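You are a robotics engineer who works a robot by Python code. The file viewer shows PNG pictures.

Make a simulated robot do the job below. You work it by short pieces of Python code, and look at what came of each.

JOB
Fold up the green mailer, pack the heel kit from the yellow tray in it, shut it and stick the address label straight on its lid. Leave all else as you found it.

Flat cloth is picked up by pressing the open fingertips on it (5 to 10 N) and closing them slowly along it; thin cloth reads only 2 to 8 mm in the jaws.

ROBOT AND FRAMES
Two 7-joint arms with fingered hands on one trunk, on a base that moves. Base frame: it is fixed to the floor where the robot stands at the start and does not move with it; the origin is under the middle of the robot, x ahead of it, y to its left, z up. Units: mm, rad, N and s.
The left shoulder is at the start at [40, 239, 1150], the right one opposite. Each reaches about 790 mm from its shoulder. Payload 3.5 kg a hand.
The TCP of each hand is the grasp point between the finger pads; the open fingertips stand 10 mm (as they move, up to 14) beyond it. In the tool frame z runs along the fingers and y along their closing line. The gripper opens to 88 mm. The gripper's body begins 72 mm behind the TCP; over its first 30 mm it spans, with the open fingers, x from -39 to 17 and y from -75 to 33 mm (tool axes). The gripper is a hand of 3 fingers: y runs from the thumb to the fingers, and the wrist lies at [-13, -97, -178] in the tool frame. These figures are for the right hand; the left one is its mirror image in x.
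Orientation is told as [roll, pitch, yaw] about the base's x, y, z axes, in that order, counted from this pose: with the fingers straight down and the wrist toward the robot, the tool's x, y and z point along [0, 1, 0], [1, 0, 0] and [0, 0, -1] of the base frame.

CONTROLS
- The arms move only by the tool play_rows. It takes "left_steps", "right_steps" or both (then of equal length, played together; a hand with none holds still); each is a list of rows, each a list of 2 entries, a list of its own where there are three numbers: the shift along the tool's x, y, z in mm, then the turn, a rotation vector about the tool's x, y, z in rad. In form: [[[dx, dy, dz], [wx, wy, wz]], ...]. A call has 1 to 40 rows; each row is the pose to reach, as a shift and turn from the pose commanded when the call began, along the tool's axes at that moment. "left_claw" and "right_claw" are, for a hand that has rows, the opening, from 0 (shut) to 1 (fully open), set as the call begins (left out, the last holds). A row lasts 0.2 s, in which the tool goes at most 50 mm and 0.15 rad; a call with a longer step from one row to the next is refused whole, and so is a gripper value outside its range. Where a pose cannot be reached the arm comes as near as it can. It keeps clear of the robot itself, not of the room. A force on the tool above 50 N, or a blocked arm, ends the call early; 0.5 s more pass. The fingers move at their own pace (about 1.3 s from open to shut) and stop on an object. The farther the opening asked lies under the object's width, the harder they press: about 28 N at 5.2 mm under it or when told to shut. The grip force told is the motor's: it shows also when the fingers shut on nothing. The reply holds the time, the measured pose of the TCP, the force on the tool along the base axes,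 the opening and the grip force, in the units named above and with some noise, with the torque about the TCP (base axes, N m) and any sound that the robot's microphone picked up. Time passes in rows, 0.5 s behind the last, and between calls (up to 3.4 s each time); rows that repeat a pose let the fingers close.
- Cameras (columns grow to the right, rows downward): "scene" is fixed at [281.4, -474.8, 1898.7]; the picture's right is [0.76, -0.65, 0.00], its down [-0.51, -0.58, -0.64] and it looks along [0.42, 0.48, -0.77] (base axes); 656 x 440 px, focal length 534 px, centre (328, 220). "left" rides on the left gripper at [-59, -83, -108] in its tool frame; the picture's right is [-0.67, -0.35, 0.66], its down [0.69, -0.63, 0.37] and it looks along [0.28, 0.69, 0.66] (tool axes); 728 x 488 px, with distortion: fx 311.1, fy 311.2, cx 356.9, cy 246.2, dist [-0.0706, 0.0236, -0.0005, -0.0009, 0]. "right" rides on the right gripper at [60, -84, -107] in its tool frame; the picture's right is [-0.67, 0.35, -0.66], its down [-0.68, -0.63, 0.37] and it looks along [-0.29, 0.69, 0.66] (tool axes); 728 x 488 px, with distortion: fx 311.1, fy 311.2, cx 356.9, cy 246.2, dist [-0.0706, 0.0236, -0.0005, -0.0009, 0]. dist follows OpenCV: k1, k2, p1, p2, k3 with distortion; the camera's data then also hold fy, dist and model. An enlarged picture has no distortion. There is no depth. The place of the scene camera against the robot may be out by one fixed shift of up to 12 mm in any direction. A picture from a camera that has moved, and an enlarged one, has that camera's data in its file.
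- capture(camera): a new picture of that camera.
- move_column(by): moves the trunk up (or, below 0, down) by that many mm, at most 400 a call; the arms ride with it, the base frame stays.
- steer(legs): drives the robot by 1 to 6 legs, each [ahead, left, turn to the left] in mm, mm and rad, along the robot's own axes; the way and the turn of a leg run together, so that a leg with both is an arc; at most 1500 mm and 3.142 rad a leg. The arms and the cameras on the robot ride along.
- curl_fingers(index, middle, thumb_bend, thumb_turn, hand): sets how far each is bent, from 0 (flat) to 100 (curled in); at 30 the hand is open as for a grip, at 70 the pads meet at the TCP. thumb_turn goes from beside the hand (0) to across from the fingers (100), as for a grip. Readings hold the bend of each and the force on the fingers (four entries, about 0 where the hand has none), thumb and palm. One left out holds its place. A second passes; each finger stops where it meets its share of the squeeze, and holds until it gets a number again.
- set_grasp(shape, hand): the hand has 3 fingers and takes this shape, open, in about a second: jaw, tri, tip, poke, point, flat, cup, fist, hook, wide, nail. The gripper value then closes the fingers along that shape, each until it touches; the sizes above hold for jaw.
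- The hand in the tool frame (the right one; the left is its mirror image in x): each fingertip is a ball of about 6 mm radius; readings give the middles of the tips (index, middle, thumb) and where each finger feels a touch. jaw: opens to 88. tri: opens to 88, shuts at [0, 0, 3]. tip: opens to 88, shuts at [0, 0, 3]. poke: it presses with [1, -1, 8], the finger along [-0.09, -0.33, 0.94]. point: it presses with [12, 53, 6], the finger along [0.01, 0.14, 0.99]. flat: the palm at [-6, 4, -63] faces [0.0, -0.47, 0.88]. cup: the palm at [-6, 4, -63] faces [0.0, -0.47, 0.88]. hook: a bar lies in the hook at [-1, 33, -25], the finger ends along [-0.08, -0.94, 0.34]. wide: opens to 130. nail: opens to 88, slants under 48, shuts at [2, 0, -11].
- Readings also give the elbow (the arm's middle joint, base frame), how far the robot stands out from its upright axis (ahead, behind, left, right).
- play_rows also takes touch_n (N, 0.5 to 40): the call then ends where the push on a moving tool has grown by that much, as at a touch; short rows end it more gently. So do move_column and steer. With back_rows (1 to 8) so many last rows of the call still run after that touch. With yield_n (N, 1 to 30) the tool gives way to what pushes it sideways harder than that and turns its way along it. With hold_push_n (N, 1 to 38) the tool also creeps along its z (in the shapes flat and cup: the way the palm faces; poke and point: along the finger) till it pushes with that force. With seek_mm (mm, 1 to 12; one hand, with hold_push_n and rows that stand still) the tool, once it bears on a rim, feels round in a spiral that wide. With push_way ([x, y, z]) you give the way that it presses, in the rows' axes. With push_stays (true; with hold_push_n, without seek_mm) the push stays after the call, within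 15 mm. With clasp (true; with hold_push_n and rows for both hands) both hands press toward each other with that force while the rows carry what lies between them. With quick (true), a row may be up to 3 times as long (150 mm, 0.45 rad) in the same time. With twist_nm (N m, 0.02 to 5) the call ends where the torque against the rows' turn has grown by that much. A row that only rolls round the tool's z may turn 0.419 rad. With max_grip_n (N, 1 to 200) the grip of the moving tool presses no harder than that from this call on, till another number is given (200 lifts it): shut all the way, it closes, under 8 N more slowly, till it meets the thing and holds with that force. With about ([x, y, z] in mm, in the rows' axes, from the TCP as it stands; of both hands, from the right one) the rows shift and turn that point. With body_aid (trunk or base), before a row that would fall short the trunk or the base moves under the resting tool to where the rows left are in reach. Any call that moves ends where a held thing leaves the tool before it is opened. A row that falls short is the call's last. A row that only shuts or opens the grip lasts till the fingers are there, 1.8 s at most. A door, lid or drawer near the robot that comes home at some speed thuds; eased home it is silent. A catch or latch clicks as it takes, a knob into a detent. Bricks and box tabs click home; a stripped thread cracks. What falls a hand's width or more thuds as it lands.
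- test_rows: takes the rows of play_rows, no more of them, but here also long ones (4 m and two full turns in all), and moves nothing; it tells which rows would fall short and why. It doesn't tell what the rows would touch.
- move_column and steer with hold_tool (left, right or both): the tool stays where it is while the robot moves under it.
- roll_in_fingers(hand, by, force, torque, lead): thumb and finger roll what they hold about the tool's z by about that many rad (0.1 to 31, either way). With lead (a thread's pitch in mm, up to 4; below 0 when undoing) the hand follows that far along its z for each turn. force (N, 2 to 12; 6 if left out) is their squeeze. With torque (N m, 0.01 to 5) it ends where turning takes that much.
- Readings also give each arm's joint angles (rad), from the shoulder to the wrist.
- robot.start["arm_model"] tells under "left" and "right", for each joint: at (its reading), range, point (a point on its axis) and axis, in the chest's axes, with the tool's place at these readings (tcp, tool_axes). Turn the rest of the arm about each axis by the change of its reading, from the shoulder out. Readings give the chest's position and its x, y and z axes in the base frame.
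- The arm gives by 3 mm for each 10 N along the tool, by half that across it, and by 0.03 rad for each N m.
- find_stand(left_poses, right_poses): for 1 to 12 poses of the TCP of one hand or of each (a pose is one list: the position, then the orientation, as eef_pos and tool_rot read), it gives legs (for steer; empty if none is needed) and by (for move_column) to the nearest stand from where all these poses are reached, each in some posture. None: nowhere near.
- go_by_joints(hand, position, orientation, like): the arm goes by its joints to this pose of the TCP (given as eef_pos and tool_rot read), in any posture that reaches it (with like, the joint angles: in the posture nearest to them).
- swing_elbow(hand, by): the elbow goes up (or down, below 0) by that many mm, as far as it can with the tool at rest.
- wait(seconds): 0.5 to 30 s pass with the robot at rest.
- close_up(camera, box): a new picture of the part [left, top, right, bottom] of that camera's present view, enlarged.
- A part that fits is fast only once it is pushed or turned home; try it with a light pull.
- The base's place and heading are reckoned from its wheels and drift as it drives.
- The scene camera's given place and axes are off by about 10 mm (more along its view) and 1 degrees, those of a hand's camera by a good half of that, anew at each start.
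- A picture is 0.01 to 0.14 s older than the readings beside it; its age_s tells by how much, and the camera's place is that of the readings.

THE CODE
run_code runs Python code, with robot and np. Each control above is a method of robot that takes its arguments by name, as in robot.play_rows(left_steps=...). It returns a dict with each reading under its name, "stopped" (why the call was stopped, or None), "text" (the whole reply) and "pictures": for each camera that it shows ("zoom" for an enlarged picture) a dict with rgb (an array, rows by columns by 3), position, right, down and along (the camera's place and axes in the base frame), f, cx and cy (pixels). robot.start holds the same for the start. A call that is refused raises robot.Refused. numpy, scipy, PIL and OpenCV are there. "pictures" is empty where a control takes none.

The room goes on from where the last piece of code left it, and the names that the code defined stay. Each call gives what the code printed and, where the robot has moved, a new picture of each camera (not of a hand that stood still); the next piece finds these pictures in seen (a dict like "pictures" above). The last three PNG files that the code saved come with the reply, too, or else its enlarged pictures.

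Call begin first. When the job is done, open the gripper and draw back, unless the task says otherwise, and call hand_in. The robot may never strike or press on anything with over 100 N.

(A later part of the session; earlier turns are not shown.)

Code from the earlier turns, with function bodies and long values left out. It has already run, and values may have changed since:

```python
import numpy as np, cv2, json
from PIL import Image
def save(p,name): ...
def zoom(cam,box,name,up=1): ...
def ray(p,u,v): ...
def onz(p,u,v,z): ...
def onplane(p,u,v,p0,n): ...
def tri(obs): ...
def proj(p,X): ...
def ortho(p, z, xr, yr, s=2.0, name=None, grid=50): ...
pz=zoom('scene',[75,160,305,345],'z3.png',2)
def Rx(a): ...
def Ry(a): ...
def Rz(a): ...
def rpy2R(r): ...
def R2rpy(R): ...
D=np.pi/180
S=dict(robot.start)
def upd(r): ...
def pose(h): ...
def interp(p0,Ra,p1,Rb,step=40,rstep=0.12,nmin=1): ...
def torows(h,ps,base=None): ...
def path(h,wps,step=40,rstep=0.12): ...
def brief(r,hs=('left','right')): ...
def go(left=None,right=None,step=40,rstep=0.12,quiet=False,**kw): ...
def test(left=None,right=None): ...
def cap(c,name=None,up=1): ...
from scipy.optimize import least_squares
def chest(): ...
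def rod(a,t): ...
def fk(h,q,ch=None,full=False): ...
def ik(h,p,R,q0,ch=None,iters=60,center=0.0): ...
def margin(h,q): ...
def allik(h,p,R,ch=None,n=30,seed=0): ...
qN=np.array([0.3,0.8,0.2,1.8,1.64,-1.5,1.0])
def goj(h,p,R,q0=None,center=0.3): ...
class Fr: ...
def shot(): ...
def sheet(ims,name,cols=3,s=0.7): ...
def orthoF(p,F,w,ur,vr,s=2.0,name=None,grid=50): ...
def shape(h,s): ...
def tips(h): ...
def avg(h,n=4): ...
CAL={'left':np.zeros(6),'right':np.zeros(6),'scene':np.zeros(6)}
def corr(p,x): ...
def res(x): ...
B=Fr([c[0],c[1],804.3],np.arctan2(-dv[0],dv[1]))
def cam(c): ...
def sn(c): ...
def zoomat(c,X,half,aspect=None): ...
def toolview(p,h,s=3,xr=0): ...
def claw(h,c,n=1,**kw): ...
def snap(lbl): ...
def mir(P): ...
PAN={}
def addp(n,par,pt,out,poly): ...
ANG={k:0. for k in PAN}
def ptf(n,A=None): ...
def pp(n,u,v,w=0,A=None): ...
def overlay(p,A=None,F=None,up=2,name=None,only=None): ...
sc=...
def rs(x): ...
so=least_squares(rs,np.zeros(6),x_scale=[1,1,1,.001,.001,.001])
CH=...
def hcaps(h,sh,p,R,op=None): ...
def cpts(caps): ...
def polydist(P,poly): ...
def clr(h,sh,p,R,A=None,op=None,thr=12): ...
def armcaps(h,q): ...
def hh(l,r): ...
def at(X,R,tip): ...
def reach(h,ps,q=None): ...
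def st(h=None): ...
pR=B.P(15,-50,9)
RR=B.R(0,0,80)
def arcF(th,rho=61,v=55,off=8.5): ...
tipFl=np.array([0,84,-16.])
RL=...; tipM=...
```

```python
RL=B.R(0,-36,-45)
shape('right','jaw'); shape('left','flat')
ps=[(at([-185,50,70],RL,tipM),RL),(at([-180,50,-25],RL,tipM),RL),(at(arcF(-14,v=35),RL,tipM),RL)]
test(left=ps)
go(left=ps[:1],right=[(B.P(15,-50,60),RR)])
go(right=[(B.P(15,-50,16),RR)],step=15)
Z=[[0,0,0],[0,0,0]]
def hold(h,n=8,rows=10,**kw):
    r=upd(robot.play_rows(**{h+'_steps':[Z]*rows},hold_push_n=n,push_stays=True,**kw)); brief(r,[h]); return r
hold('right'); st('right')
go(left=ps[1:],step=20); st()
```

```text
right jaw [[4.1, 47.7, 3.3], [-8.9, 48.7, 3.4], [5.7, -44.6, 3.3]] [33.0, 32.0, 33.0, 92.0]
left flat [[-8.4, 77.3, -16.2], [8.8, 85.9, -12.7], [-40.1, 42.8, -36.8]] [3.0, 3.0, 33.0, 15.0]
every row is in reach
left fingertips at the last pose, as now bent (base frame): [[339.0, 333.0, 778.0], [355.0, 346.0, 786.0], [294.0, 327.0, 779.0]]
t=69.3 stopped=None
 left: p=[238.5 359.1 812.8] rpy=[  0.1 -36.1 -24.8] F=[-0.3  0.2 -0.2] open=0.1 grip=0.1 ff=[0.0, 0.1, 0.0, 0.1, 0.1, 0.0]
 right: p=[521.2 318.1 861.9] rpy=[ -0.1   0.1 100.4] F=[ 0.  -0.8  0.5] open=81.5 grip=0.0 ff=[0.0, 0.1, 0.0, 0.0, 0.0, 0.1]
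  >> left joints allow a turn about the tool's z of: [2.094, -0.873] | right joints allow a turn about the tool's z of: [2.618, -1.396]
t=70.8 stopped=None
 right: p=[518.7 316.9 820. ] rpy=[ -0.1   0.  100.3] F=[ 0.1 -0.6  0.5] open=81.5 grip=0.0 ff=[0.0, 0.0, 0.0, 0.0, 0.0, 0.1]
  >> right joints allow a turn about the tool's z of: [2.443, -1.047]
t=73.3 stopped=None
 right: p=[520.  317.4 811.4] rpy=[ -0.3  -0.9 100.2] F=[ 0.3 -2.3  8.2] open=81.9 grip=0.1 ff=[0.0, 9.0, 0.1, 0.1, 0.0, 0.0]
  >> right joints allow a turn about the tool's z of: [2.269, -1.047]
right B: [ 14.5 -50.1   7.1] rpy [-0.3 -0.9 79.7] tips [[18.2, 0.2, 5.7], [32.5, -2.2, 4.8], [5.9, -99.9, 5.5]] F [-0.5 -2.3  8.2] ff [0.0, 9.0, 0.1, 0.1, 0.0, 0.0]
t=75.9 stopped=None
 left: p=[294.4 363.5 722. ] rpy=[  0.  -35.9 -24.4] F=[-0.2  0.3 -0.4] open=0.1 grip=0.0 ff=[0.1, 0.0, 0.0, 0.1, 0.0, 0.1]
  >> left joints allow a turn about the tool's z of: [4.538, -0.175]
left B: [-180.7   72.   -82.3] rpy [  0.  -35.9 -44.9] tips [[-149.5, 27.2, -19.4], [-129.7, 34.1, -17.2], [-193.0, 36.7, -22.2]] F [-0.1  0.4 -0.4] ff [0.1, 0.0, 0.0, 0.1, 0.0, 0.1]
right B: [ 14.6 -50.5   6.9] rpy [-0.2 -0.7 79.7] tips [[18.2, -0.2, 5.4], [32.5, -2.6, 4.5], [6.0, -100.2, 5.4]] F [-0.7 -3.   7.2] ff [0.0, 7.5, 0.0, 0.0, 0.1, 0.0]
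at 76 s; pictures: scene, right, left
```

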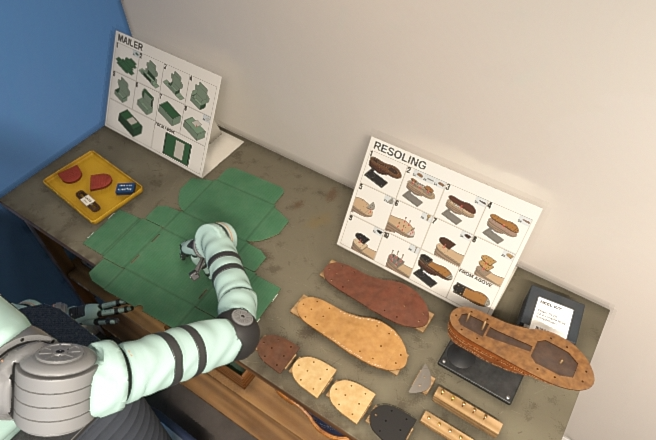

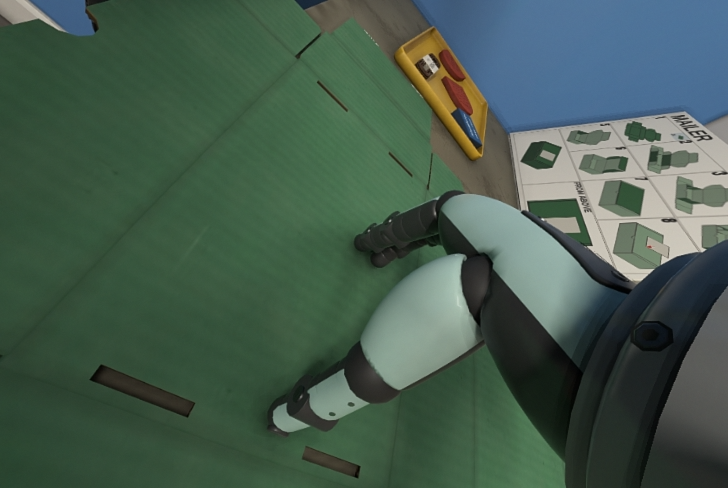

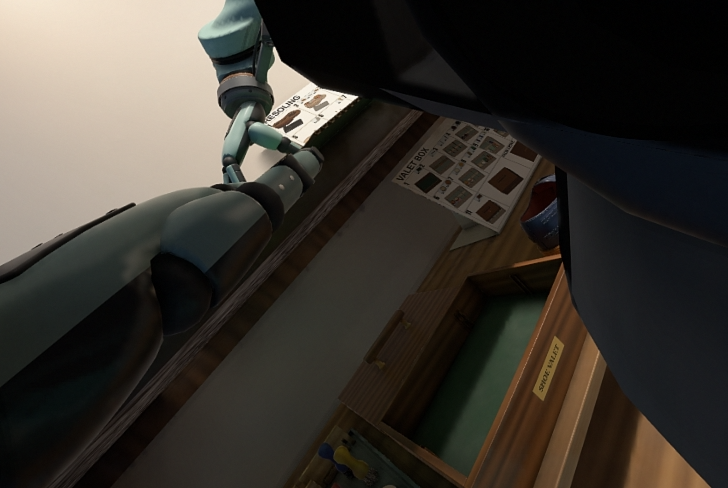

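```python
r=upd(robot.play_rows(right_steps=[[[0,0,0],[-0.022,0,0]]]*8,hold_push_n=10,push_stays=True)); st('right')
for ths in[(-8,0,5),(10,15),(20,25,30),(35,40,45)]:
    go(left=[(at(arcF(th,v=35),RL,tipM),RL) for th in ths],step=5,quiet=True); print(ths[-1],end=' '); st('left')
st('right')
overlay(cam('right'),{**ANG,'F':45},name='o1.png',up=1.5);
```

```text
right B: [ 15.  -51.2   6.6] rpy [ 0.1 -1.7 79.8] tips [[18.6, -0.8, 6.0], [32.9, -3.2, 5.0], [5.8, -98.4, 3.9]] F [-0.7 -2.5 11.5] ff [0.1, 7.5, 0.0, 0.0, 2.7, 0.0]
5 left B: [-184.3   73.4  -64.6] rpy [  0.  -35.8 -44.8] tips [[-152.9, 28.6, -1.8], [-133.8, 35.4, -3.2], [-196.5, 38.0, -4.5]] F [ 0.8  0.4 -1.9] ff [0.0, 1.5, 0.0, 0.1, 0.0, 0.0]
15 left B: [-185.    74.5  -55.8] rpy [ -0.3 -35.8 -45.2] tips [[-153.6, 30.2, 8.4], [-134.1, 36.8, 12.0], [-197.3, 39.3, 4.4]] F [-0.4  1.6 -2. ] ff [0.0, 2.8, 0.1, 0.0, 0.0, 0.0]
30 left B: [-180.7   71.5  -38.6] rpy [  0.1 -36.2 -45.4] tips [[-149.8, 27.4, 26.0], [-131.6, 34.1, 26.6], [-193.5, 36.5, 21.6]] F [-1.5  1.4 -4.3] ff [0.0, 4.4, 0.0, 0.0, 0.1, 0.1]
45 left B: [-174.6   70.8  -23. ] rpy [  0.3 -36.  -45.1] tips [[-143.4, 26.7, 41.4], [-124.4, 32.2, 38.1], [-187.2, 35.4, 37.0]] F [-3.4  0.1 -3.1] ff [0.0, 4.9, 0.1, 0.0, 0.0, 0.0]
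right B: [ 16.3 -49.9  14.6] rpy [ 0.1 -0.9 79.6] tips [[20.0, 0.3, 13.3], [35.1, -1.2, 11.6], [7.7, -96.7, 12.8]] F [ 2.6  0.5 11. ] ff [0.0, 2.5, 0.1, 0.1, 8.7, 0.1]
at 89 s; pictures: scene, right, left, o1.png
```

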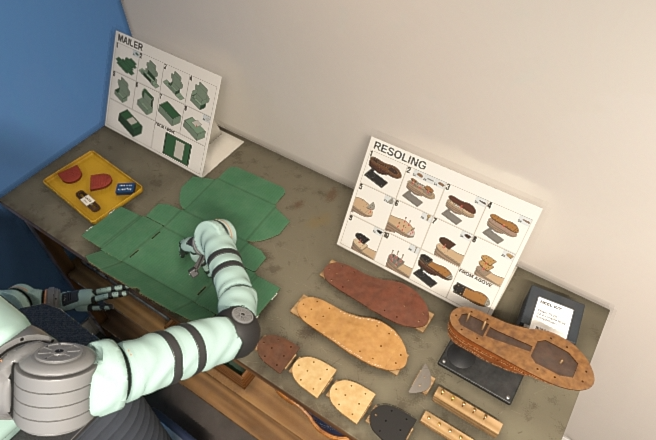

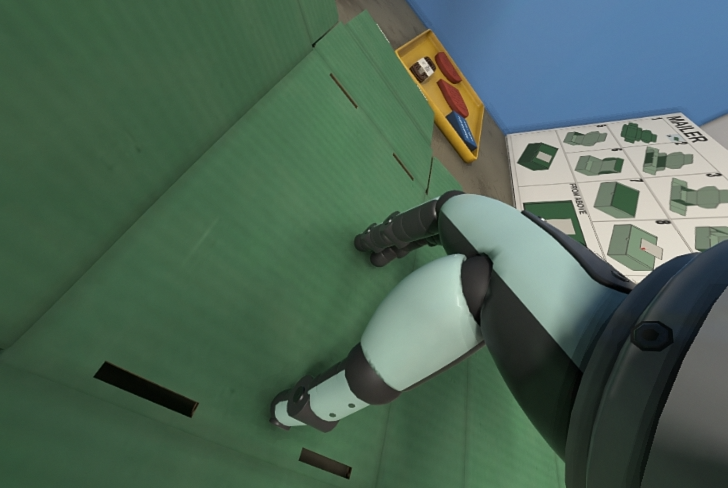

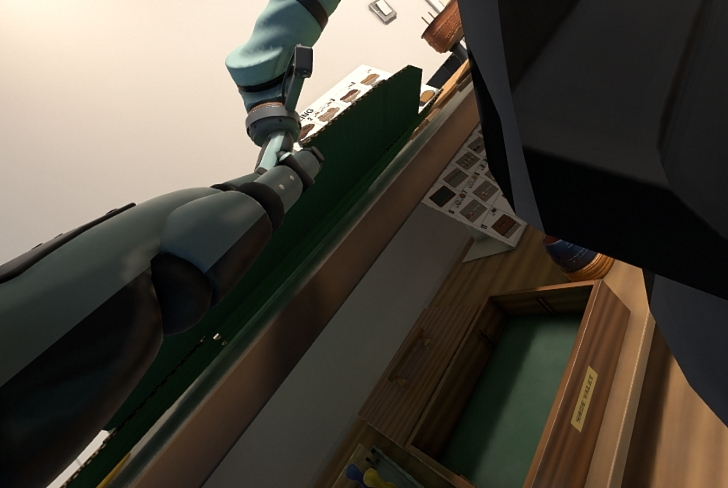

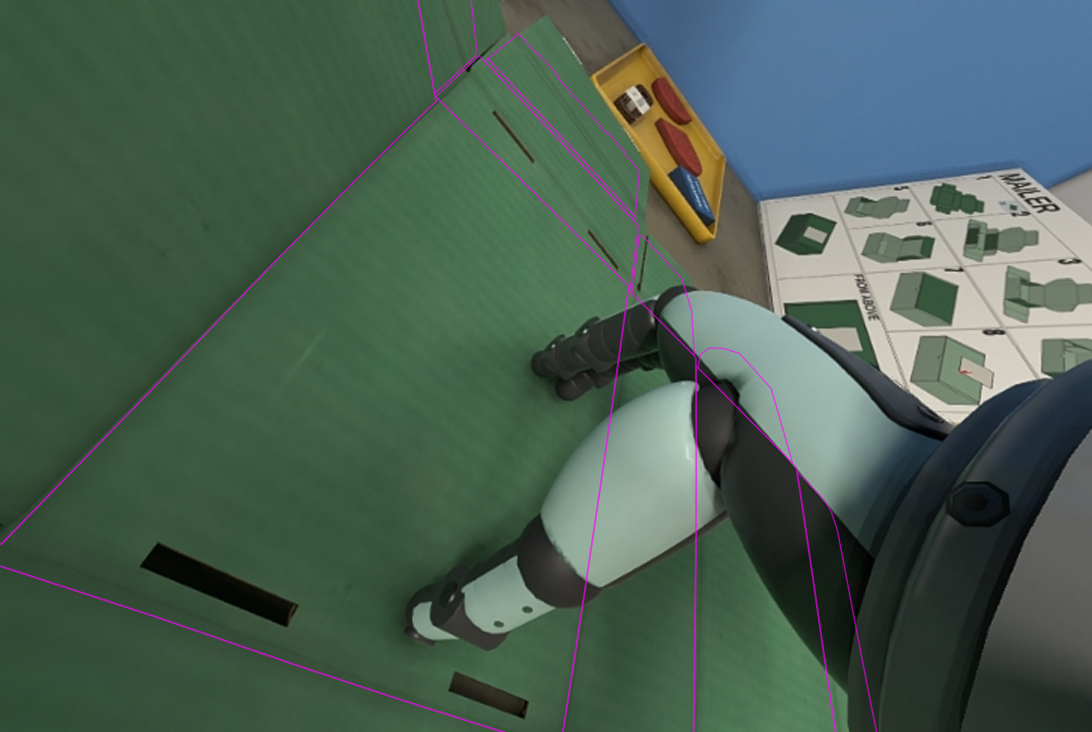

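```python
for ths in[(40,35),(30,25),(20,15),(10,5),(0,-8)]:
    go(left=[(at(arcF(th,v=35),RL,tipM),RL) for th in ths],step=5,quiet=True); print(ths[-1],end=' '); st('left')
st('right')
go(right=[(B.P(15,-50,50),RR)])
def sz(X=(30,0,30),half=210): return zoomat('scene',B.P(X),half)
overlay(cam('right'),name='o1.png',up=1.5); overlay(sz(),name='o2.png');
```

```text
35 left B: [-178.5   73.9  -32.8] rpy [ -0.  -35.9 -45. ] tips [[-147.1, 29.7, 31.5], [-128.4, 36.1, 33.6], [-190.8, 38.6, 27.3]] F [-1.6 -1.2 -2.6] ff [0.0, 2.9, 0.1, 0.1, 0.0, 0.0]
25 left B: [-181.1   72.1  -45.3] rpy [  0.1 -36.  -44.8] tips [[-149.6, 28.1, 19.1], [-130.7, 34.6, 21.5], [-193.4, 36.7, 14.8]] F [-0.3  0.  -1.9] ff [0.0, 2.7, 0.0, 0.0, 0.0, 0.0]
15 left B: [-186.4   72.2  -53.2] rpy [  0.1 -36.  -44.9] tips [[-155.0, 28.2, 11.2], [-135.8, 34.2, 12.1], [-198.8, 36.9, 6.9]] F [-1.7 -0.3 -1.9] ff [0.0, 2.1, 0.0, 0.0, 0.0, 0.0]
5 left B: [-183.6   70.3  -63. ] rpy [ -0.4 -36.4 -45. ] tips [[-152.5, 26.7, 1.9], [-133.1, 32.9, 3.9], [-196.2, 35.7, -2.5]] F [-0.   0.8  0.4] ff [0.0, 0.0, 0.0, 0.1, 0.0, 0.0]
-8 left B: [-183.1   73.2  -80. ] rpy [ -0.3 -36.  -45.1] tips [[-151.9, 29.2, -15.5], [-132.3, 35.1, -14.8], [-195.6, 38.2, -19.7]] F [-0.4  0.4  0.1] ff [0.0, 0.0, 0.0, 0.0, 0.1, 0.0]
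right B: [ 15.8 -51.6   7.3] rpy [-0.2 -1.4 79.7] tips [[19.4, -1.3, 6.4], [33.8, -4.3, 5.2], [6.0, -96.9, 5.4]] F [-1.2 -2.3  9.3] ff [0.0, 5.1, 0.0, 0.0, 4.3, 0.0]
t=101.3 stopped=None
 right: p=[518.5 319.4 849.1] rpy=[  0.2   0.2 100.6] F=[ 0.  -0.4 -1. ] open=85.0 grip=0.1 ff=[0.0, 0.1, 0.0, 0.0, 0.1, 0.0]
  >> right joints allow a turn about the tool's z of: [2.443, -1.222]
at 101 s; pictures: scene, right, left, o1.png, o2.png
```

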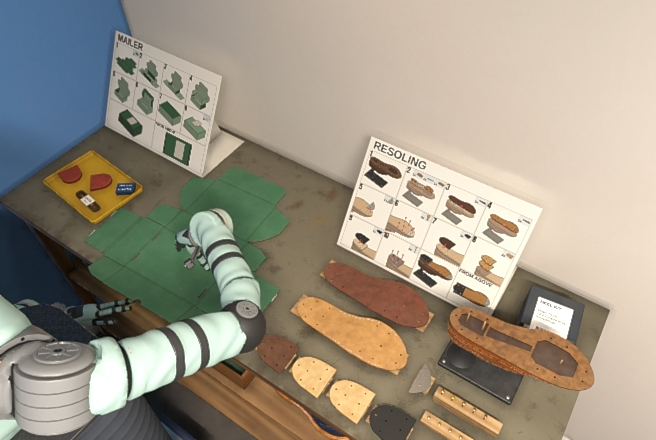

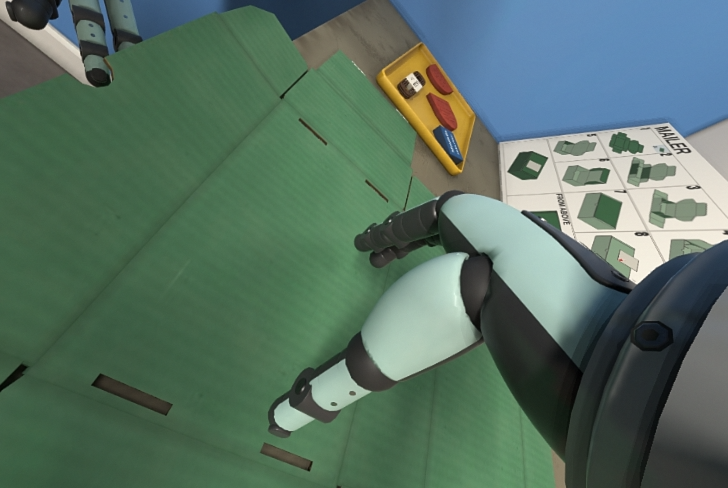

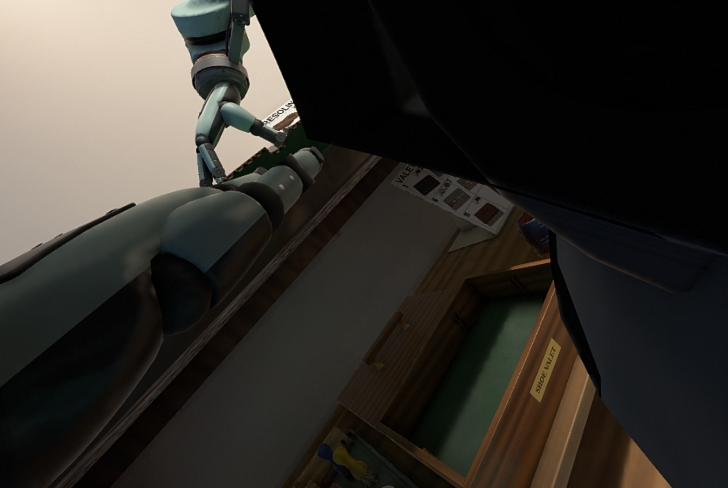

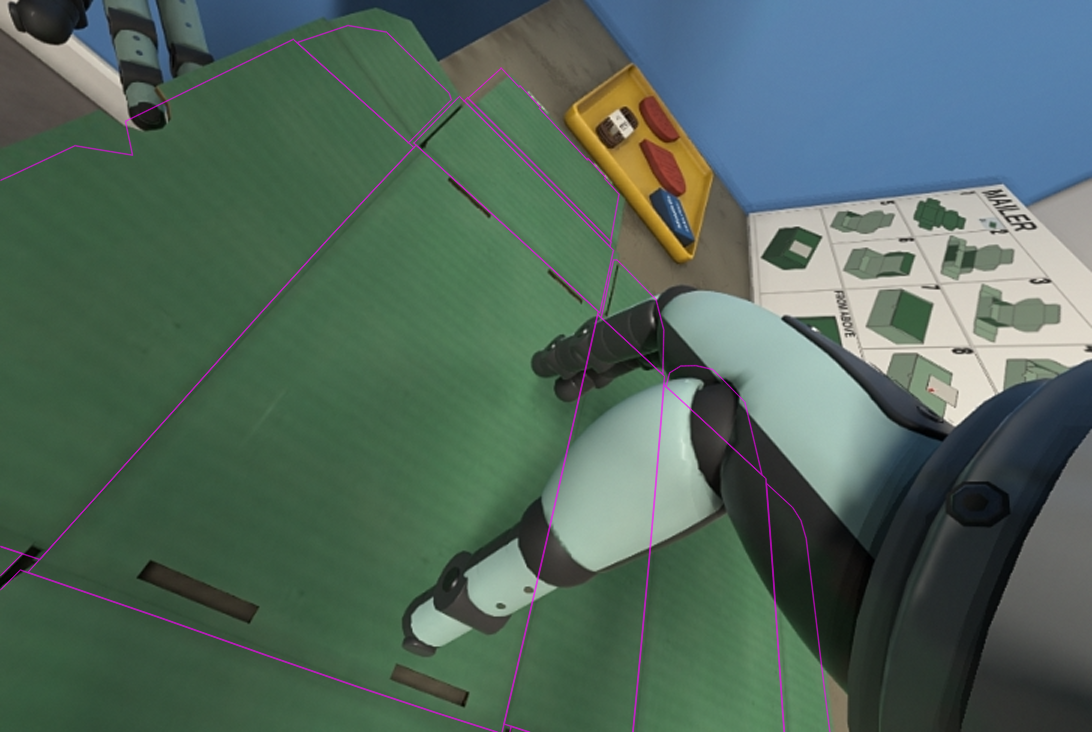

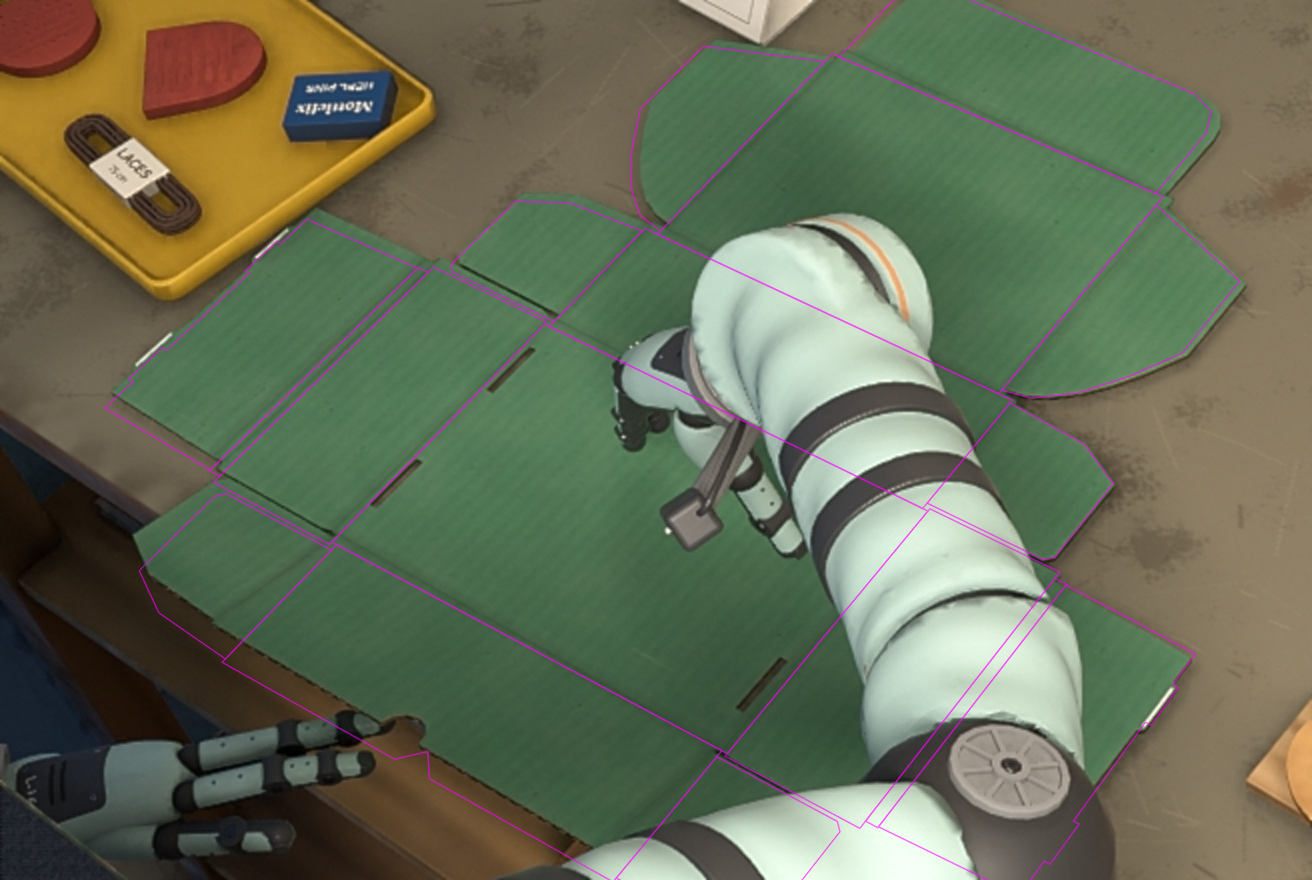

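```python
def slots(p,F=None,win=16):
    F=F or B; out=[]
    for k,(u,v) in {'s1':(39,109.4),'s2':(-39,109.4),'s3':(39,-109.4),'s4':(-39,-109.4)}.items():
        s=4; im=orthoF(p,F,-0.6,(u-18-win,u+18+win),(v-4-win,v+4+win),s,grid=0).astype(float)
        g=(im[...,1]-im[...,0])/(im[...,1]+10); gm=np.median(g)
        if gm<0.12: continue
        m=(g<gm*0.55)|(im[...,1]<0.5*np.median(im[...,1]))
        nl,lab,stt,ce=cv2.connectedComponentsWithStats(m.astype(np.uint8))
        for j in range(1,nl):
            x,y,w,h,a=stt[j]
            if 60<a/s/s<260 and 26<h/s<36 and w/s<11 and x>0 and y>0 and x+w<m.shape[1] and y+h<m.shape[0]:
                out.append((k,np.array([u,v]),np.array([u+18+win-ce[j][1]/s,v+4+win-ce[j][0]/s])))
    return out
def locate(pics,apply=True,win=16):
    global B
    o=[x for p in pics for x in slots(p,win=win)]
    if len(o)<2: print('too few',o); return
    A=np.array([x[1] for x in o],float); Q=np.array([x[2] for x in o]); a=A-A.mean(0); q=Q-Q.mean(0)
    th=np.arctan2((a[:,0]*q[:,1]-a[:,1]*q[:,0]).sum(),(a*q).sum()); R2=Rz(th)[:2,:2]; t=Q.mean(0)-R2@A.mean(0)
    print([x[0] for x in o],'shift',t,'turn %.2f'%(th/D),'res',np.abs(A@R2.T+t-Q).max().round(1))
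    if apply: B=Fr(B.P(*t,0),B.yaw+th); print(B.o,B.yaw/D)
locate([cam('right')]); ANG['F']=12
go(left=[(at([-190,50,-22],RL,tipM),RL)],quiet=True)
RR=B.R(0,-1.5,80)
go(right=[(B.P(30,-20,50),RR),(B.P(30,-20,14),RR)],step=20,quiet=True)
r=upd(robot.play_rows(right_steps=[Z]*8,hold_push_n=7)); st('right')
Bn=Fr(B.P(-12,-12,0),16*D)
p,R=pose('right'); ps=interp(p,R,Bn.P(B.inv(p)),Bn.Q@B.Q.T@R,2,0.01)
r=upd(robot.play_rows(right_steps=torows('right',ps),hold_push_n=7)); brief(r,['right'])
B=Bn
go(right=[(B.P(20,-30,90),B.R(0,10,70))],step=20,quiet=True)
locate([cam('right')]); overlay(sz(),name='o2.png');
```

```text
['s1', 's2', 's3', 's4'] shift [3.  2.6] turn -1.17 res 1.2
[490.8 362.7 804.3] 19.321454736423497
right B: [ 30.5 -20.5   5.9] rpy [-0.3 -2.  80. ] tips [[33.9, 29.9, 5.5], [48.2, 27.2, 3.6], [22.1, -70.7, 3.0]] F [ 0.3 -1.5  7.3] ff [0.0, 5.6, 0.0, 0.0, 2.2, 0.1]
t=108.6 stopped=None
 right: p=[518.7 336.9 811.3] rpy=[-0.2 -1.4 96.3] F=[2.7 2.5 8.9] open=76.3 grip=0.2 ff=[0.0, 1.8, 0.0, 0.0, 7.4, 0.0]
  >> right joints allow a turn about the tool's z of: [2.094, -1.047]
['s1', 's2', 's4'] shift [10.8 12. ] turn 3.24 res 0.7
[490.5 361.9 804.3] 19.24457516286443
at 111 s; pictures: scene, right, left, o2.png
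```

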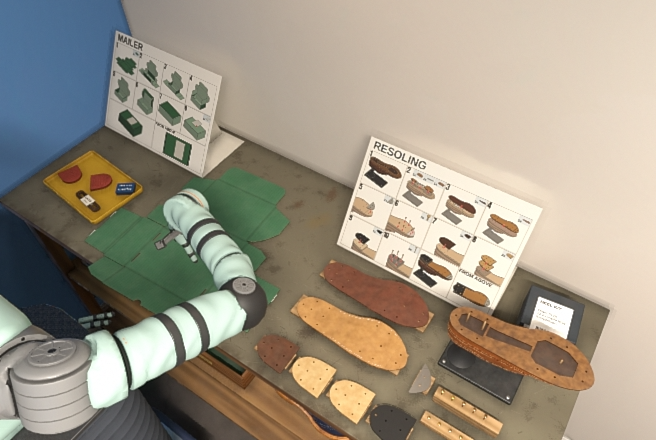

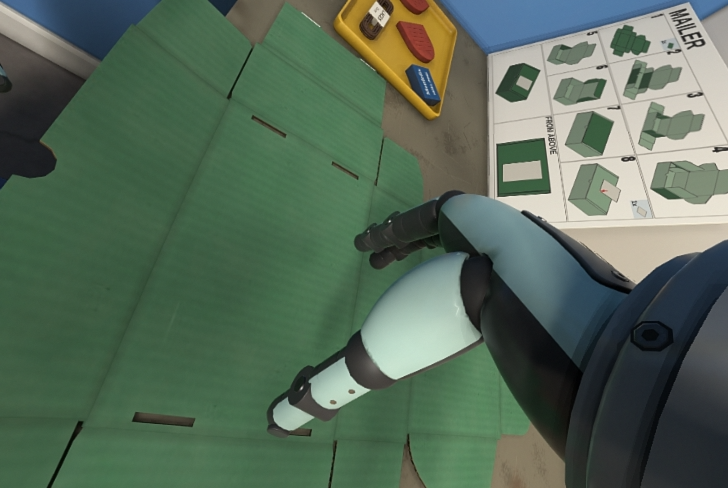

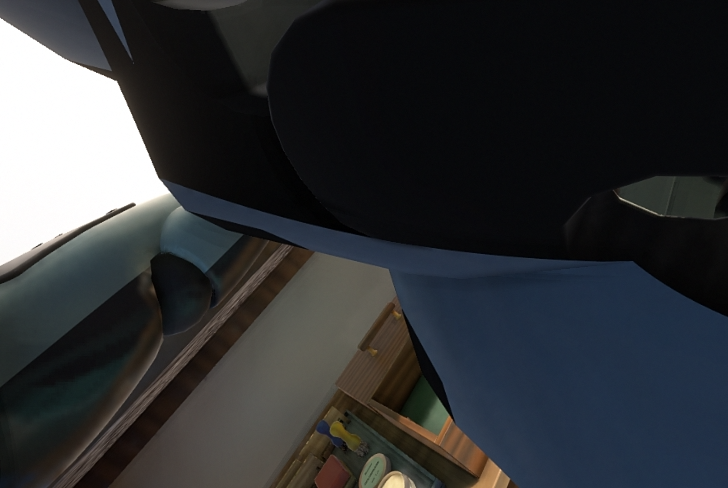

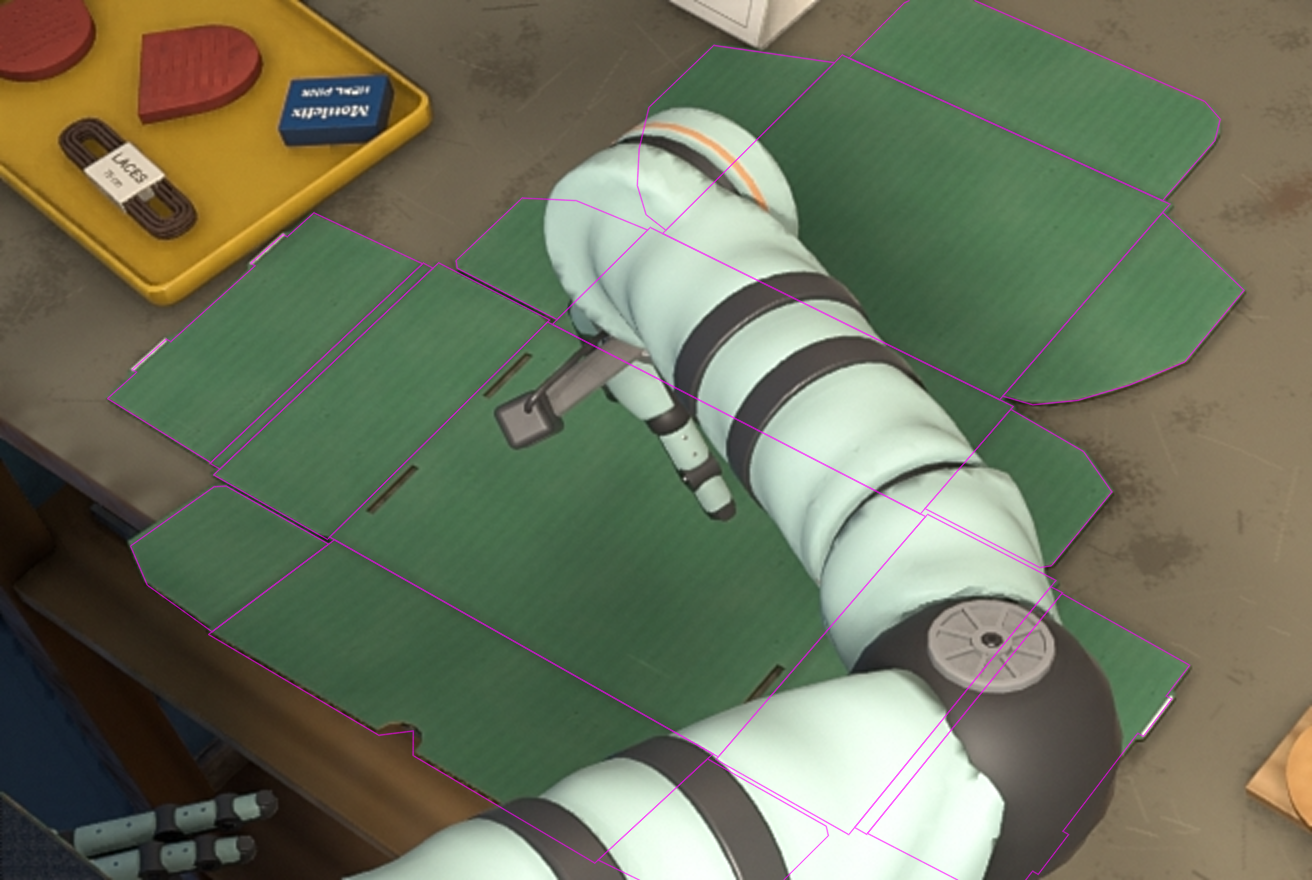

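```python
st()
x,y,hd=S['robot x, y, heading']; RB=Fr([x,y,0],hd)
print('cam in robot frame',RB.inv(seen['left']['position']),'tcp',RB.inv(pose('left')[0]),'B origin',RB.inv(B.o), S['chest position'],S['chest axes'])
RL2=B.R(0,-36,-70)
go(left=[(at([-175,90,-22],RL2,tipM),RL2),(at([-175,110,90],RL2,tipM),RL2)],step=20)
go(right=[(B.P(0,-60,150),B.R(0,35,60))])
```

```text
left B: [-240.8   86.9  -83.4] rpy [  0.4 -35.7 -43.5] tips [[-208.2, 43.3, -19.3], [-188.9, 49.9, -18.5], [-252.2, 50.8, -23.5]] F [ 0.2 -0.5  0.4] ff [0.0, 0.0, 0.0, 0.0, 0.0, 0.0]
right B: [  5.9 -44.3  87.2] rpy [ 0.1  9.7 66.6] tips [[20.5, 2.9, 76.7], [34.2, -3.5, 74.9], [-14.3, -89.2, 94.5]] F [0.3 1.1 0.2] ff [0.1, 0.0, 0.0, 0.1, 0.0, 0.0]
cam in robot frame [ 70.1 166.5 757.8] tcp [207.9 128.8 720.9] B origin [454.4  59.4 804.3] [65.0, 183.0, 1208.7] [[0.9627, 0.2588, -0.0793], [-0.2597, 0.9657, -0.0009], [0.0763, 0.0214, 0.9969]]
t=113.0 stopped=None
 left: p=[243.  448.6 831.8] rpy=[  0.  -36.  -50.7] F=[-0.4 -0.1  0.2] open=80.6 grip=0.1 ff=[0.0, 0.0, 0.0, 0.0, 0.1, 0.1]
  >> left joints allow a turn about the tool's z of: [3.142, -1.92]
t=114.3 stopped=None
 right: p=[509.3 305.7 954.2] rpy=[-0.1 35.1 79.2] F=[0.5 0.5 0.3] open=85.3 grip=0.1 ff=[0.1, 0.0, 0.0, 0.1, 0.1, 0.0]
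  >> right joints allow a turn about the tool's z of: [1.745, -1.047]
at 114 s; pictures: scene, right, left
```

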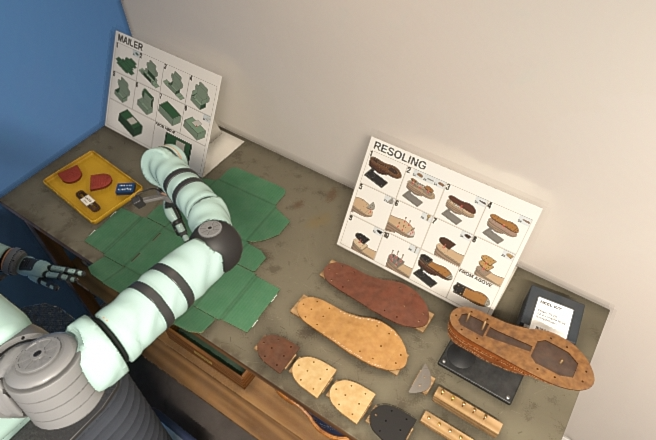

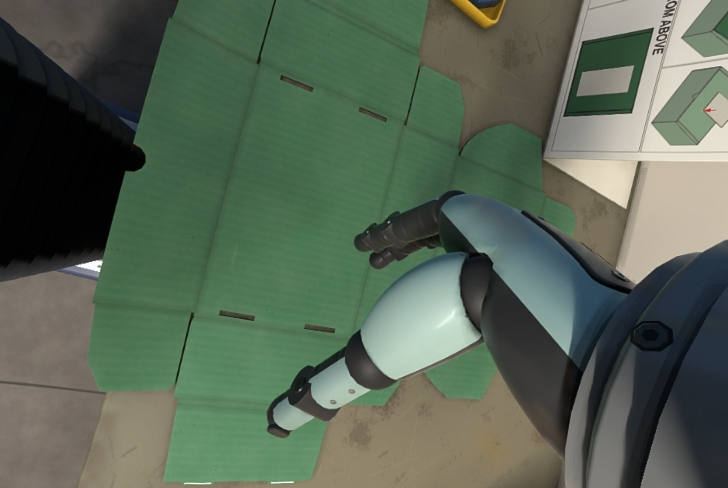

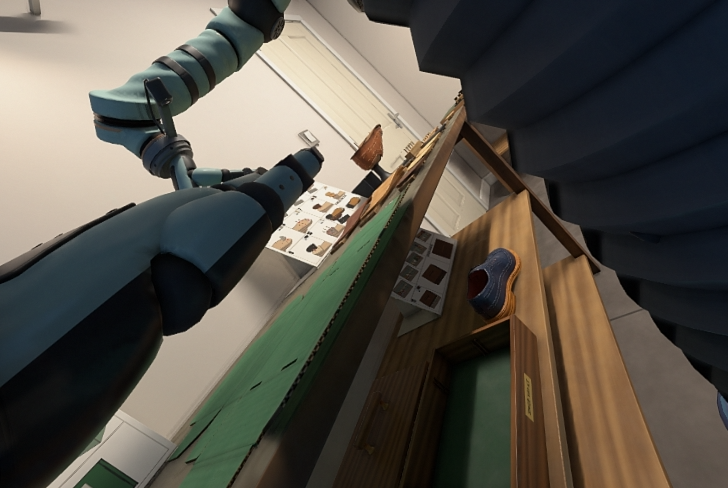

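```python
s0=corr(ps_ if False else robot.start['pictures']['scene'],CAL['scene'])
for nm,uv in [('resol card BL',(337,245)),('resol BR',(498,325)),('heelpiece',(256,349)),('heelp support',(266,333)),('tan sole',(291,309)),('red sole',(320,274)),('mailer card BR',(202,178)),('tray near',(99,222)),('tray far',(144,190))]:
    print(nm,B.inv(onz(s0,*uv,802)))
print('resol top', B.inv(onz(s0,372,136,1010)))
def body(h,sh,p,R):
    P,r,n=cpts(hcaps(h,sh,p,R)); Q=RB.inv(P); d=np.hypot(np.maximum(np.abs(Q[:,0])-110,0),np.maximum(np.abs(Q[:,1])-115,0))-55-r; i=d.argmin(); return n[i],round(float(d[i]))
def lowest(h,sh,p,R):
    P,r,n=cpts(hcaps(h,sh,p,R)); d=P[:,2]-r-802; i=d.argmin(); return n[i],round(float(d[i]),1)
tipI=np.array([10,82,-18.])
def Rv(a): return B.Q@Ry(-a*D)@B.Q.T   # turns like the back wall going up
def kpose(th,pen,pitch,yaw,roll,rho=148,off=9):
    R=Rv(roll)@B.R(0,pitch,yaw); t=th*D
    X=[74+rho*np.cos(t)+off*np.sin(t),-168+pen,rho*np.sin(t)-off*np.cos(t)]
    return at(X,R,tipI),R
KP=[(7.5,30,-14,60,0),(20,35,-20,65,5),(35,50,-30,75,20),(50,70,-38,85,35),(70,75,-40,90,55),(90,75,-40,90,75),(110,75,-40,90,95),(130,75,-40,90,115)]
psK=[kpose(*k) for k in KP]
test(right=psK); print(reach('right',psK)[0])
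RH=B.R(0,-38,-40); pH=at([0,10,6],RH,[0,0,3])
for k,q in zip(KP,psK): print(k[0],clr('right','flat',*q,A={**ANG,'K':k[0]}),lowest('right','flat',*q),hh(hcaps('left','shut',pH,RH),hcaps('right','flat',*q)),'| hold',clr('left','shut',pH,RH,A={**ANG,'K':k[0]},thr=25))
print(body('left','shut',pH,RH),reach('left',[(pH,RH)]))
```

```text
resol card BL [ 258.4 -319.    -2.3]
resol BR [ 244.6 -760.8   -2.3]
heelpiece [ -90.7 -308.7   -2.3]
heelp support [ -46.1 -305.2   -2.3]
tan sole [  36.5 -320.3   -2.3]
red sole [ 157.7 -328.    -2.3]
mailer card BR [272.6 146.4  -2.3]
tray near [ -0.8 283.3  -2.3]
tray far [150.9 260.4  -2.3]
resol top [ 468.3 -300.3  205.7]
right hand would fall short: row 1, 2, 3, 4, 5, 6 (row 1: the arm is stretched; short by 47.0 mm and 0.14 rad; another posture of the arm reaches the last pose; with body_aid the robot looks for a place from which the rows are in reach)
right fingertips at the last pose, as now bent (base frame): [[541.0, 268.0, 943.0], [535.0, 268.0, 957.0], [618.0, 214.0, 974.0]]
['X', 'X', 'X', 'X', 'X', 'X', 'X', 'X']
7.5 {'dR': ('m1', -7.9)} ('m2', 4.0) ('m1', 't2', 227.3) | hold {'base': ('t2', -4.3), 'F': ('cam', 9.0)}
20 {'dR': ('m1', -7.5)} ('m2', 38.1) ('m1', 't2', 224.8) | hold {'base': ('t2', -4.3), 'F': ('cam', 9.0)}
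35 {'lid': ('i2', 8.3), 'dR': ('m0', -8.2)} ('cam', 24.3) ('m1', 't2', 216.3) | hold {'base': ('t2', -4.3), 'F': ('cam', 9.0)}
50 {'lid': ('i2', 0.0), 'dR': ('palm', -7.4)} ('cam', 28.5) ('m0', 'i2', 198.6) | hold {'base': ('t2', -4.3), 'F': ('cam', 9.0)}
70 {'lid': ('i1', -0.4), 'dR': ('palm', -4.2)} ('cam', 57.5) ('m0', 'i2', 176.0) | hold {'base': ('t2', -4.3), 'F': ('cam', 9.0)}
90 {'lid': ('i1', -0.4), 'dR': ('palm', -4.2)} ('cam', 73.0) ('palm', 'i2', 150.9) | hold {'base': ('t2', -4.3), 'F': ('cam', 9.0)}
110 {'lid': ('i1', -0.4), 'dR': ('palm', -4.2)} ('cam', 77.7) ('palm', 'i2', 122.8) | hold {'base': ('t2', -4.3), 'F': ('cam', 9.0)}
130 {'lid': ('i1', -0.4), 'dR': ('palm', -4.2)} ('cam', 71.2) ('palm', 'i2', 103.1) | hold {'base': ('t2', -4.3), 'F': ('cam', 9.0), 'K': ('m0', 15.2), 'lid': ('palm', 3.2)}
('cam', 115) ([np.float64(0.73)], array([ 0. ,  0.3, -0.5,  1.8,  0.8, -0.3, -0.3]))
at 114 s; pictures: scene
```

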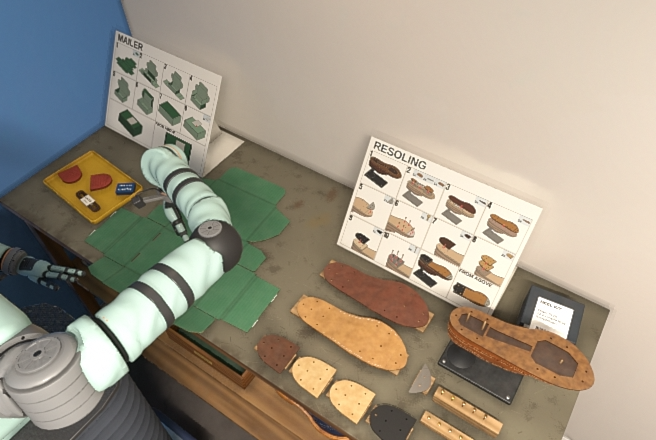

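```python
def chz(z,dx=0,dy=0):
    return RB.P((1209-z)*0.37-3+dx,dy,z), RB.Q@Ry(0.079+(1209-z)*0.001)
def reach(h,ps,q=None,ch=None):
    q=np.array(S[h+'_joint angles']) if q is None else q; out=[]
    for p,R in ps:
        q,ep,er=ik(h,p,R,q,ch,center=0.1,iters=40); out.append('X%d/%d'%(ep,er/D) if ep>2 or er>0.02 else round(float(margin(h,q)),2))
    return out,q
for z in(1150,1100,1050):
    for KP in([(7.5,30,-14,55,0),(20,35,-20,60,0),(35,50,-30,70,0),(50,70,-38,80,0),(70,75,-40,90,0),(90,75,-40,90,10),(110,75,-40,90,30),(130,75,-40,90,50)],
              [(7.5,30,-14,55,0),(20,35,-20,60,5),(35,50,-30,70,20),(50,70,-38,80,35),(70,75,-40,90,55),(90,75,-40,90,75),(110,75,-40,90,95),(130,75,-40,90,115)]):
        print(z,reach('right',[kpose(*k) for k in KP],qN,chz(z))[0])
    print('  left',reach('left',[(at([-135,50,w],RL2,tipM),RL2) for w in(-10,60,130)]+[(pH,RH)],None,chz(z))[0])
```

```text
1150 [0.69, 0.66, 0.24, 'X15/1', 'X3/0', 'X32/4', 'X68/8', 'X95/12']
1150 [0.69, 0.67, 0.36, 'X16/1', 0.47, 0.42, 0.44, 0.39]
  left [0.54, 0.29, 0.08, 0.49]
1100 [0.78, 0.78, 0.72, 0.65, 0.64, 0.65, 0.69, 0.69]
1100 [0.78, 0.77, 0.67, 0.6, 0.59, 0.57, 0.55, 0.46]
  left [0.32, 0.1, 'X17/2', 0.03]
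1050 [0.88, 0.87, 0.81, 0.73, 0.58, 0.59, 0.66, 0.58]
1050 [0.88, 0.86, 0.75, 0.66, 0.67, 0.66, 0.63, 0.49]
  left [0.12, 'X16/2', 'X33/6', 'X49/3']
at 114 s; pictures: none, as the robot has not moved
```

```python
go(left=[(at([-170,110,40],RL2,tipM),RL2)],right=[(B.P(60,-200,110),B.R(0,0,50))],quiet=True)
r=upd(robot.move_column(by=-75,hold_tool='both')); brief(r); print(RB.inv(S['chest position']),S['chest axes'])
shape('right','flat')
KP=[(7.5,30,-14,55,0),(20,35,-20,60,5),(35,50,-30,66,20),(50,65,-38,72,35),(70,75,-40,82,55),(90,75,-40,88,75),(110,75,-40,90,95),(130,75,-40,90,115)]
psK=[kpose(*k) for k in KP]
test(right=psK)
RL2=B.R(0,-36,-62)
psL=[(at([-175,45,-5],RL2,tipM),RL2),(at([-131,40,-8],RL2,tipM),RL2),(at([-128,40,60],RL2,tipM),RL2),(at([-112,40,135],RL2,tipM),RL2)]
test(left=psL); print([body('left','flat',*q) for q in psL],[clr('left','flat',*q) for q in psL[:2]])
RH=B.R(0,-33,-45); pH=at([-5,10,8],RH,[0,0,3]); test(left=[(pH+[0,0,60],RH),(pH,RH)])
```

```text
t=118.4 stopped=None
 left: p=[247.6 452.6 784.2] rpy=[  0.1 -36.  -50.8] F=[-1.5 -0.2  0.1] open=80.6 grip=0.1 ff=[0.0, 0.1, 0.0, 0.0, 0.0, 0.0]
 right: p=[613.3 191.8 914.9] rpy=[-0.1 -0.1 69.1] F=[-0.1  1.  -0.5] open=85.3 grip=0.1 ff=[0.0, 0.0, 0.0, 0.0, 0.0, 0.0]
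[  22.7   -1.2 1133. ] [[0.9533, 0.2563, -0.1599], [-0.2597, 0.9657, -0.0006], [0.1543, 0.0421, 0.9871]]
right flat [[10.3, 78.1, -16.7], [-9.2, 86.9, -13.0], [39.6, 44.4, -38.4]] [2.0, 3.0, 33.0, 17.0]
every row is in reach
right fingertips at the last pose, as now bent (base frame): [[511.0, 267.0, 925.0], [499.0, 272.0, 942.0], [541.0, 236.0, 900.0]]
every row is in reach
left fingertips at the last pose, as now bent (base frame): [[352.0, 353.0, 944.0], [372.0, 361.0, 944.0], [308.0, 361.0, 939.0]]
[('t0', 26), ('cam', 42), ('cam', 43), ('cam', 52)] [{}, {'F': ('m0', 8.7)}]
every row is in reach
left fingertips at the last pose, as now bent (base frame): [[527.0, 335.0, 878.0], [544.0, 348.0, 878.0], [483.0, 330.0, 875.0]]
at 119 s; pictures: scene, right, left
```

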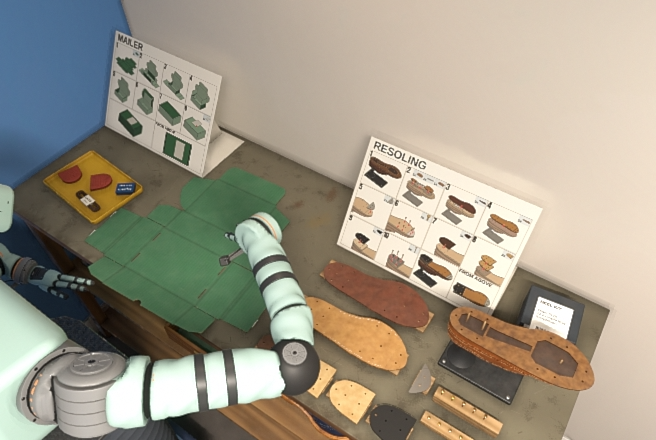

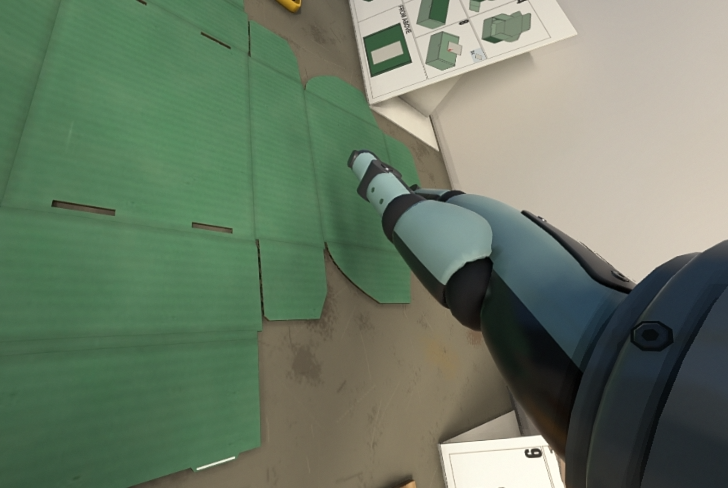

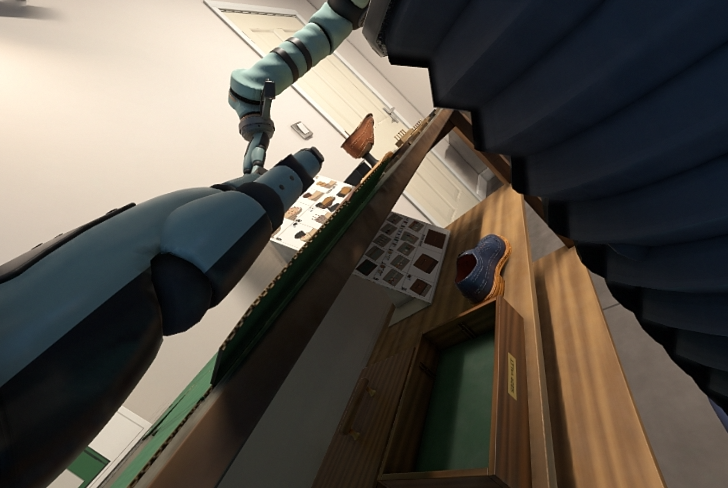

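```python
def ptf(n,A=None):
    A=ANG if A is None else A; p=PAN[n]
    if p['par'] is None: return A.get('T0',(np.eye(3),np.zeros(3)))
    R,t=ptf(p['par'],A); Q=rod(p['ax'],A[n]*D); return R@Q, t+R@(p['pt']-Q@p['pt'])
def tiltA(a,sag=1):
    A={**ANG,'K':3.5*sag,'lid':3*sag,'tuck':1*sag}
    Q=Ry(a*D); A['T0']=(Q,np.zeros(3)); e=pp('tuck',358.5,0,A=A); A['T0']=(Q,np.array([358.5,0,0])-e); return A
for a in(12,16,20):
    A=tiltA(a); print(a,'front',pp('F',-135,0,A=A),'dust',pp('dR',222,-160,A=A),'ear',pp('eKR',140,-160,A=A))
    for pitch,yaw in((-14,55),(-14,70),(-8,65),(-18,75),(-14,80)):
        R=B.R(0,pitch,yaw); p=at([215,-140,8],R,tipI); print('  ',pitch,yaw,clr('right','flat',p,R,A=A,thr=20),lowest('right','flat',p,R),reach('right',[(p,R)])[0])
```

```text
12 front [-124.8    0.    85.4] dust [ 222.5 -160.    11.9] ear [ 140.9 -160.    20.1]
   -14 55 {'eKR': ('t0', 15.0), 'IR': ('cam', 6.5), 'dR': ('i2', -6.8)} ('m2', 1.6) [0.87]
   -14 70 {'dR': ('i2', -6.9)} ('m2', 1.6) ['X23/0']
   -8 65 {'dR': ('i2', -7.0)} ('m2', 1.0) [0.5]
   -18 75 {'dR': ('i2', -6.5)} ('m2', 2.0) ['X43/1']
   -14 80 {'dR': ('i2', -7.0)} ('m2', 1.6) ['X55/1']
16 front [-117.7    0.   118.9] dust [ 223.7 -160.    21.4] ear [ 142.9 -160.    35.2]
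   -14 55 {'eKR': ('t0', 12.8), 'IR': ('cam', -14.1), 'dR': ('m1', -6.8)} ('m2', 1.6) [0.87]
   -14 70 {'dR': ('m1', -8.1)} ('m2', 1.6) ['X23/0']
   -8 65 {'IR': ('cam', 17.3), 'dR': ('i1', -8.2)} ('m2', 1.0) [0.5]
   -18 75 {'dR': ('m1', -7.0)} ('m2', 2.0) ['X43/1']
   -14 80 {'dR': ('m1', -7.6)} ('m2', 1.6) ['X55/1']
20 front [-108.2    0.   151.9] dust [ 225.5 -160.    30.7] ear [ 145.9 -160.    50.2]
   -14 55 {'eKR': ('t0', 18.4), 'IR': ('cam', -7.6), 'dR': ('m0', 1.7)} ('m2', 1.6) [0.87]
   -14 70 {'dR': ('m0', -0.6)} ('m2', 1.6) ['X23/0']
   -8 65 {'IR': ('cam', 4.1), 'dR': ('m0', -2.9)} ('m2', 1.0) [0.5]
   -18 75 {'dR': ('m0', 0.5)} ('m2', 2.0) ['X43/1']
   -14 80 {'dR': ('m0', -2.4)} ('m2', 1.6) ['X55/1']
at 119 s; pictures: none, as the robot has not moved
```

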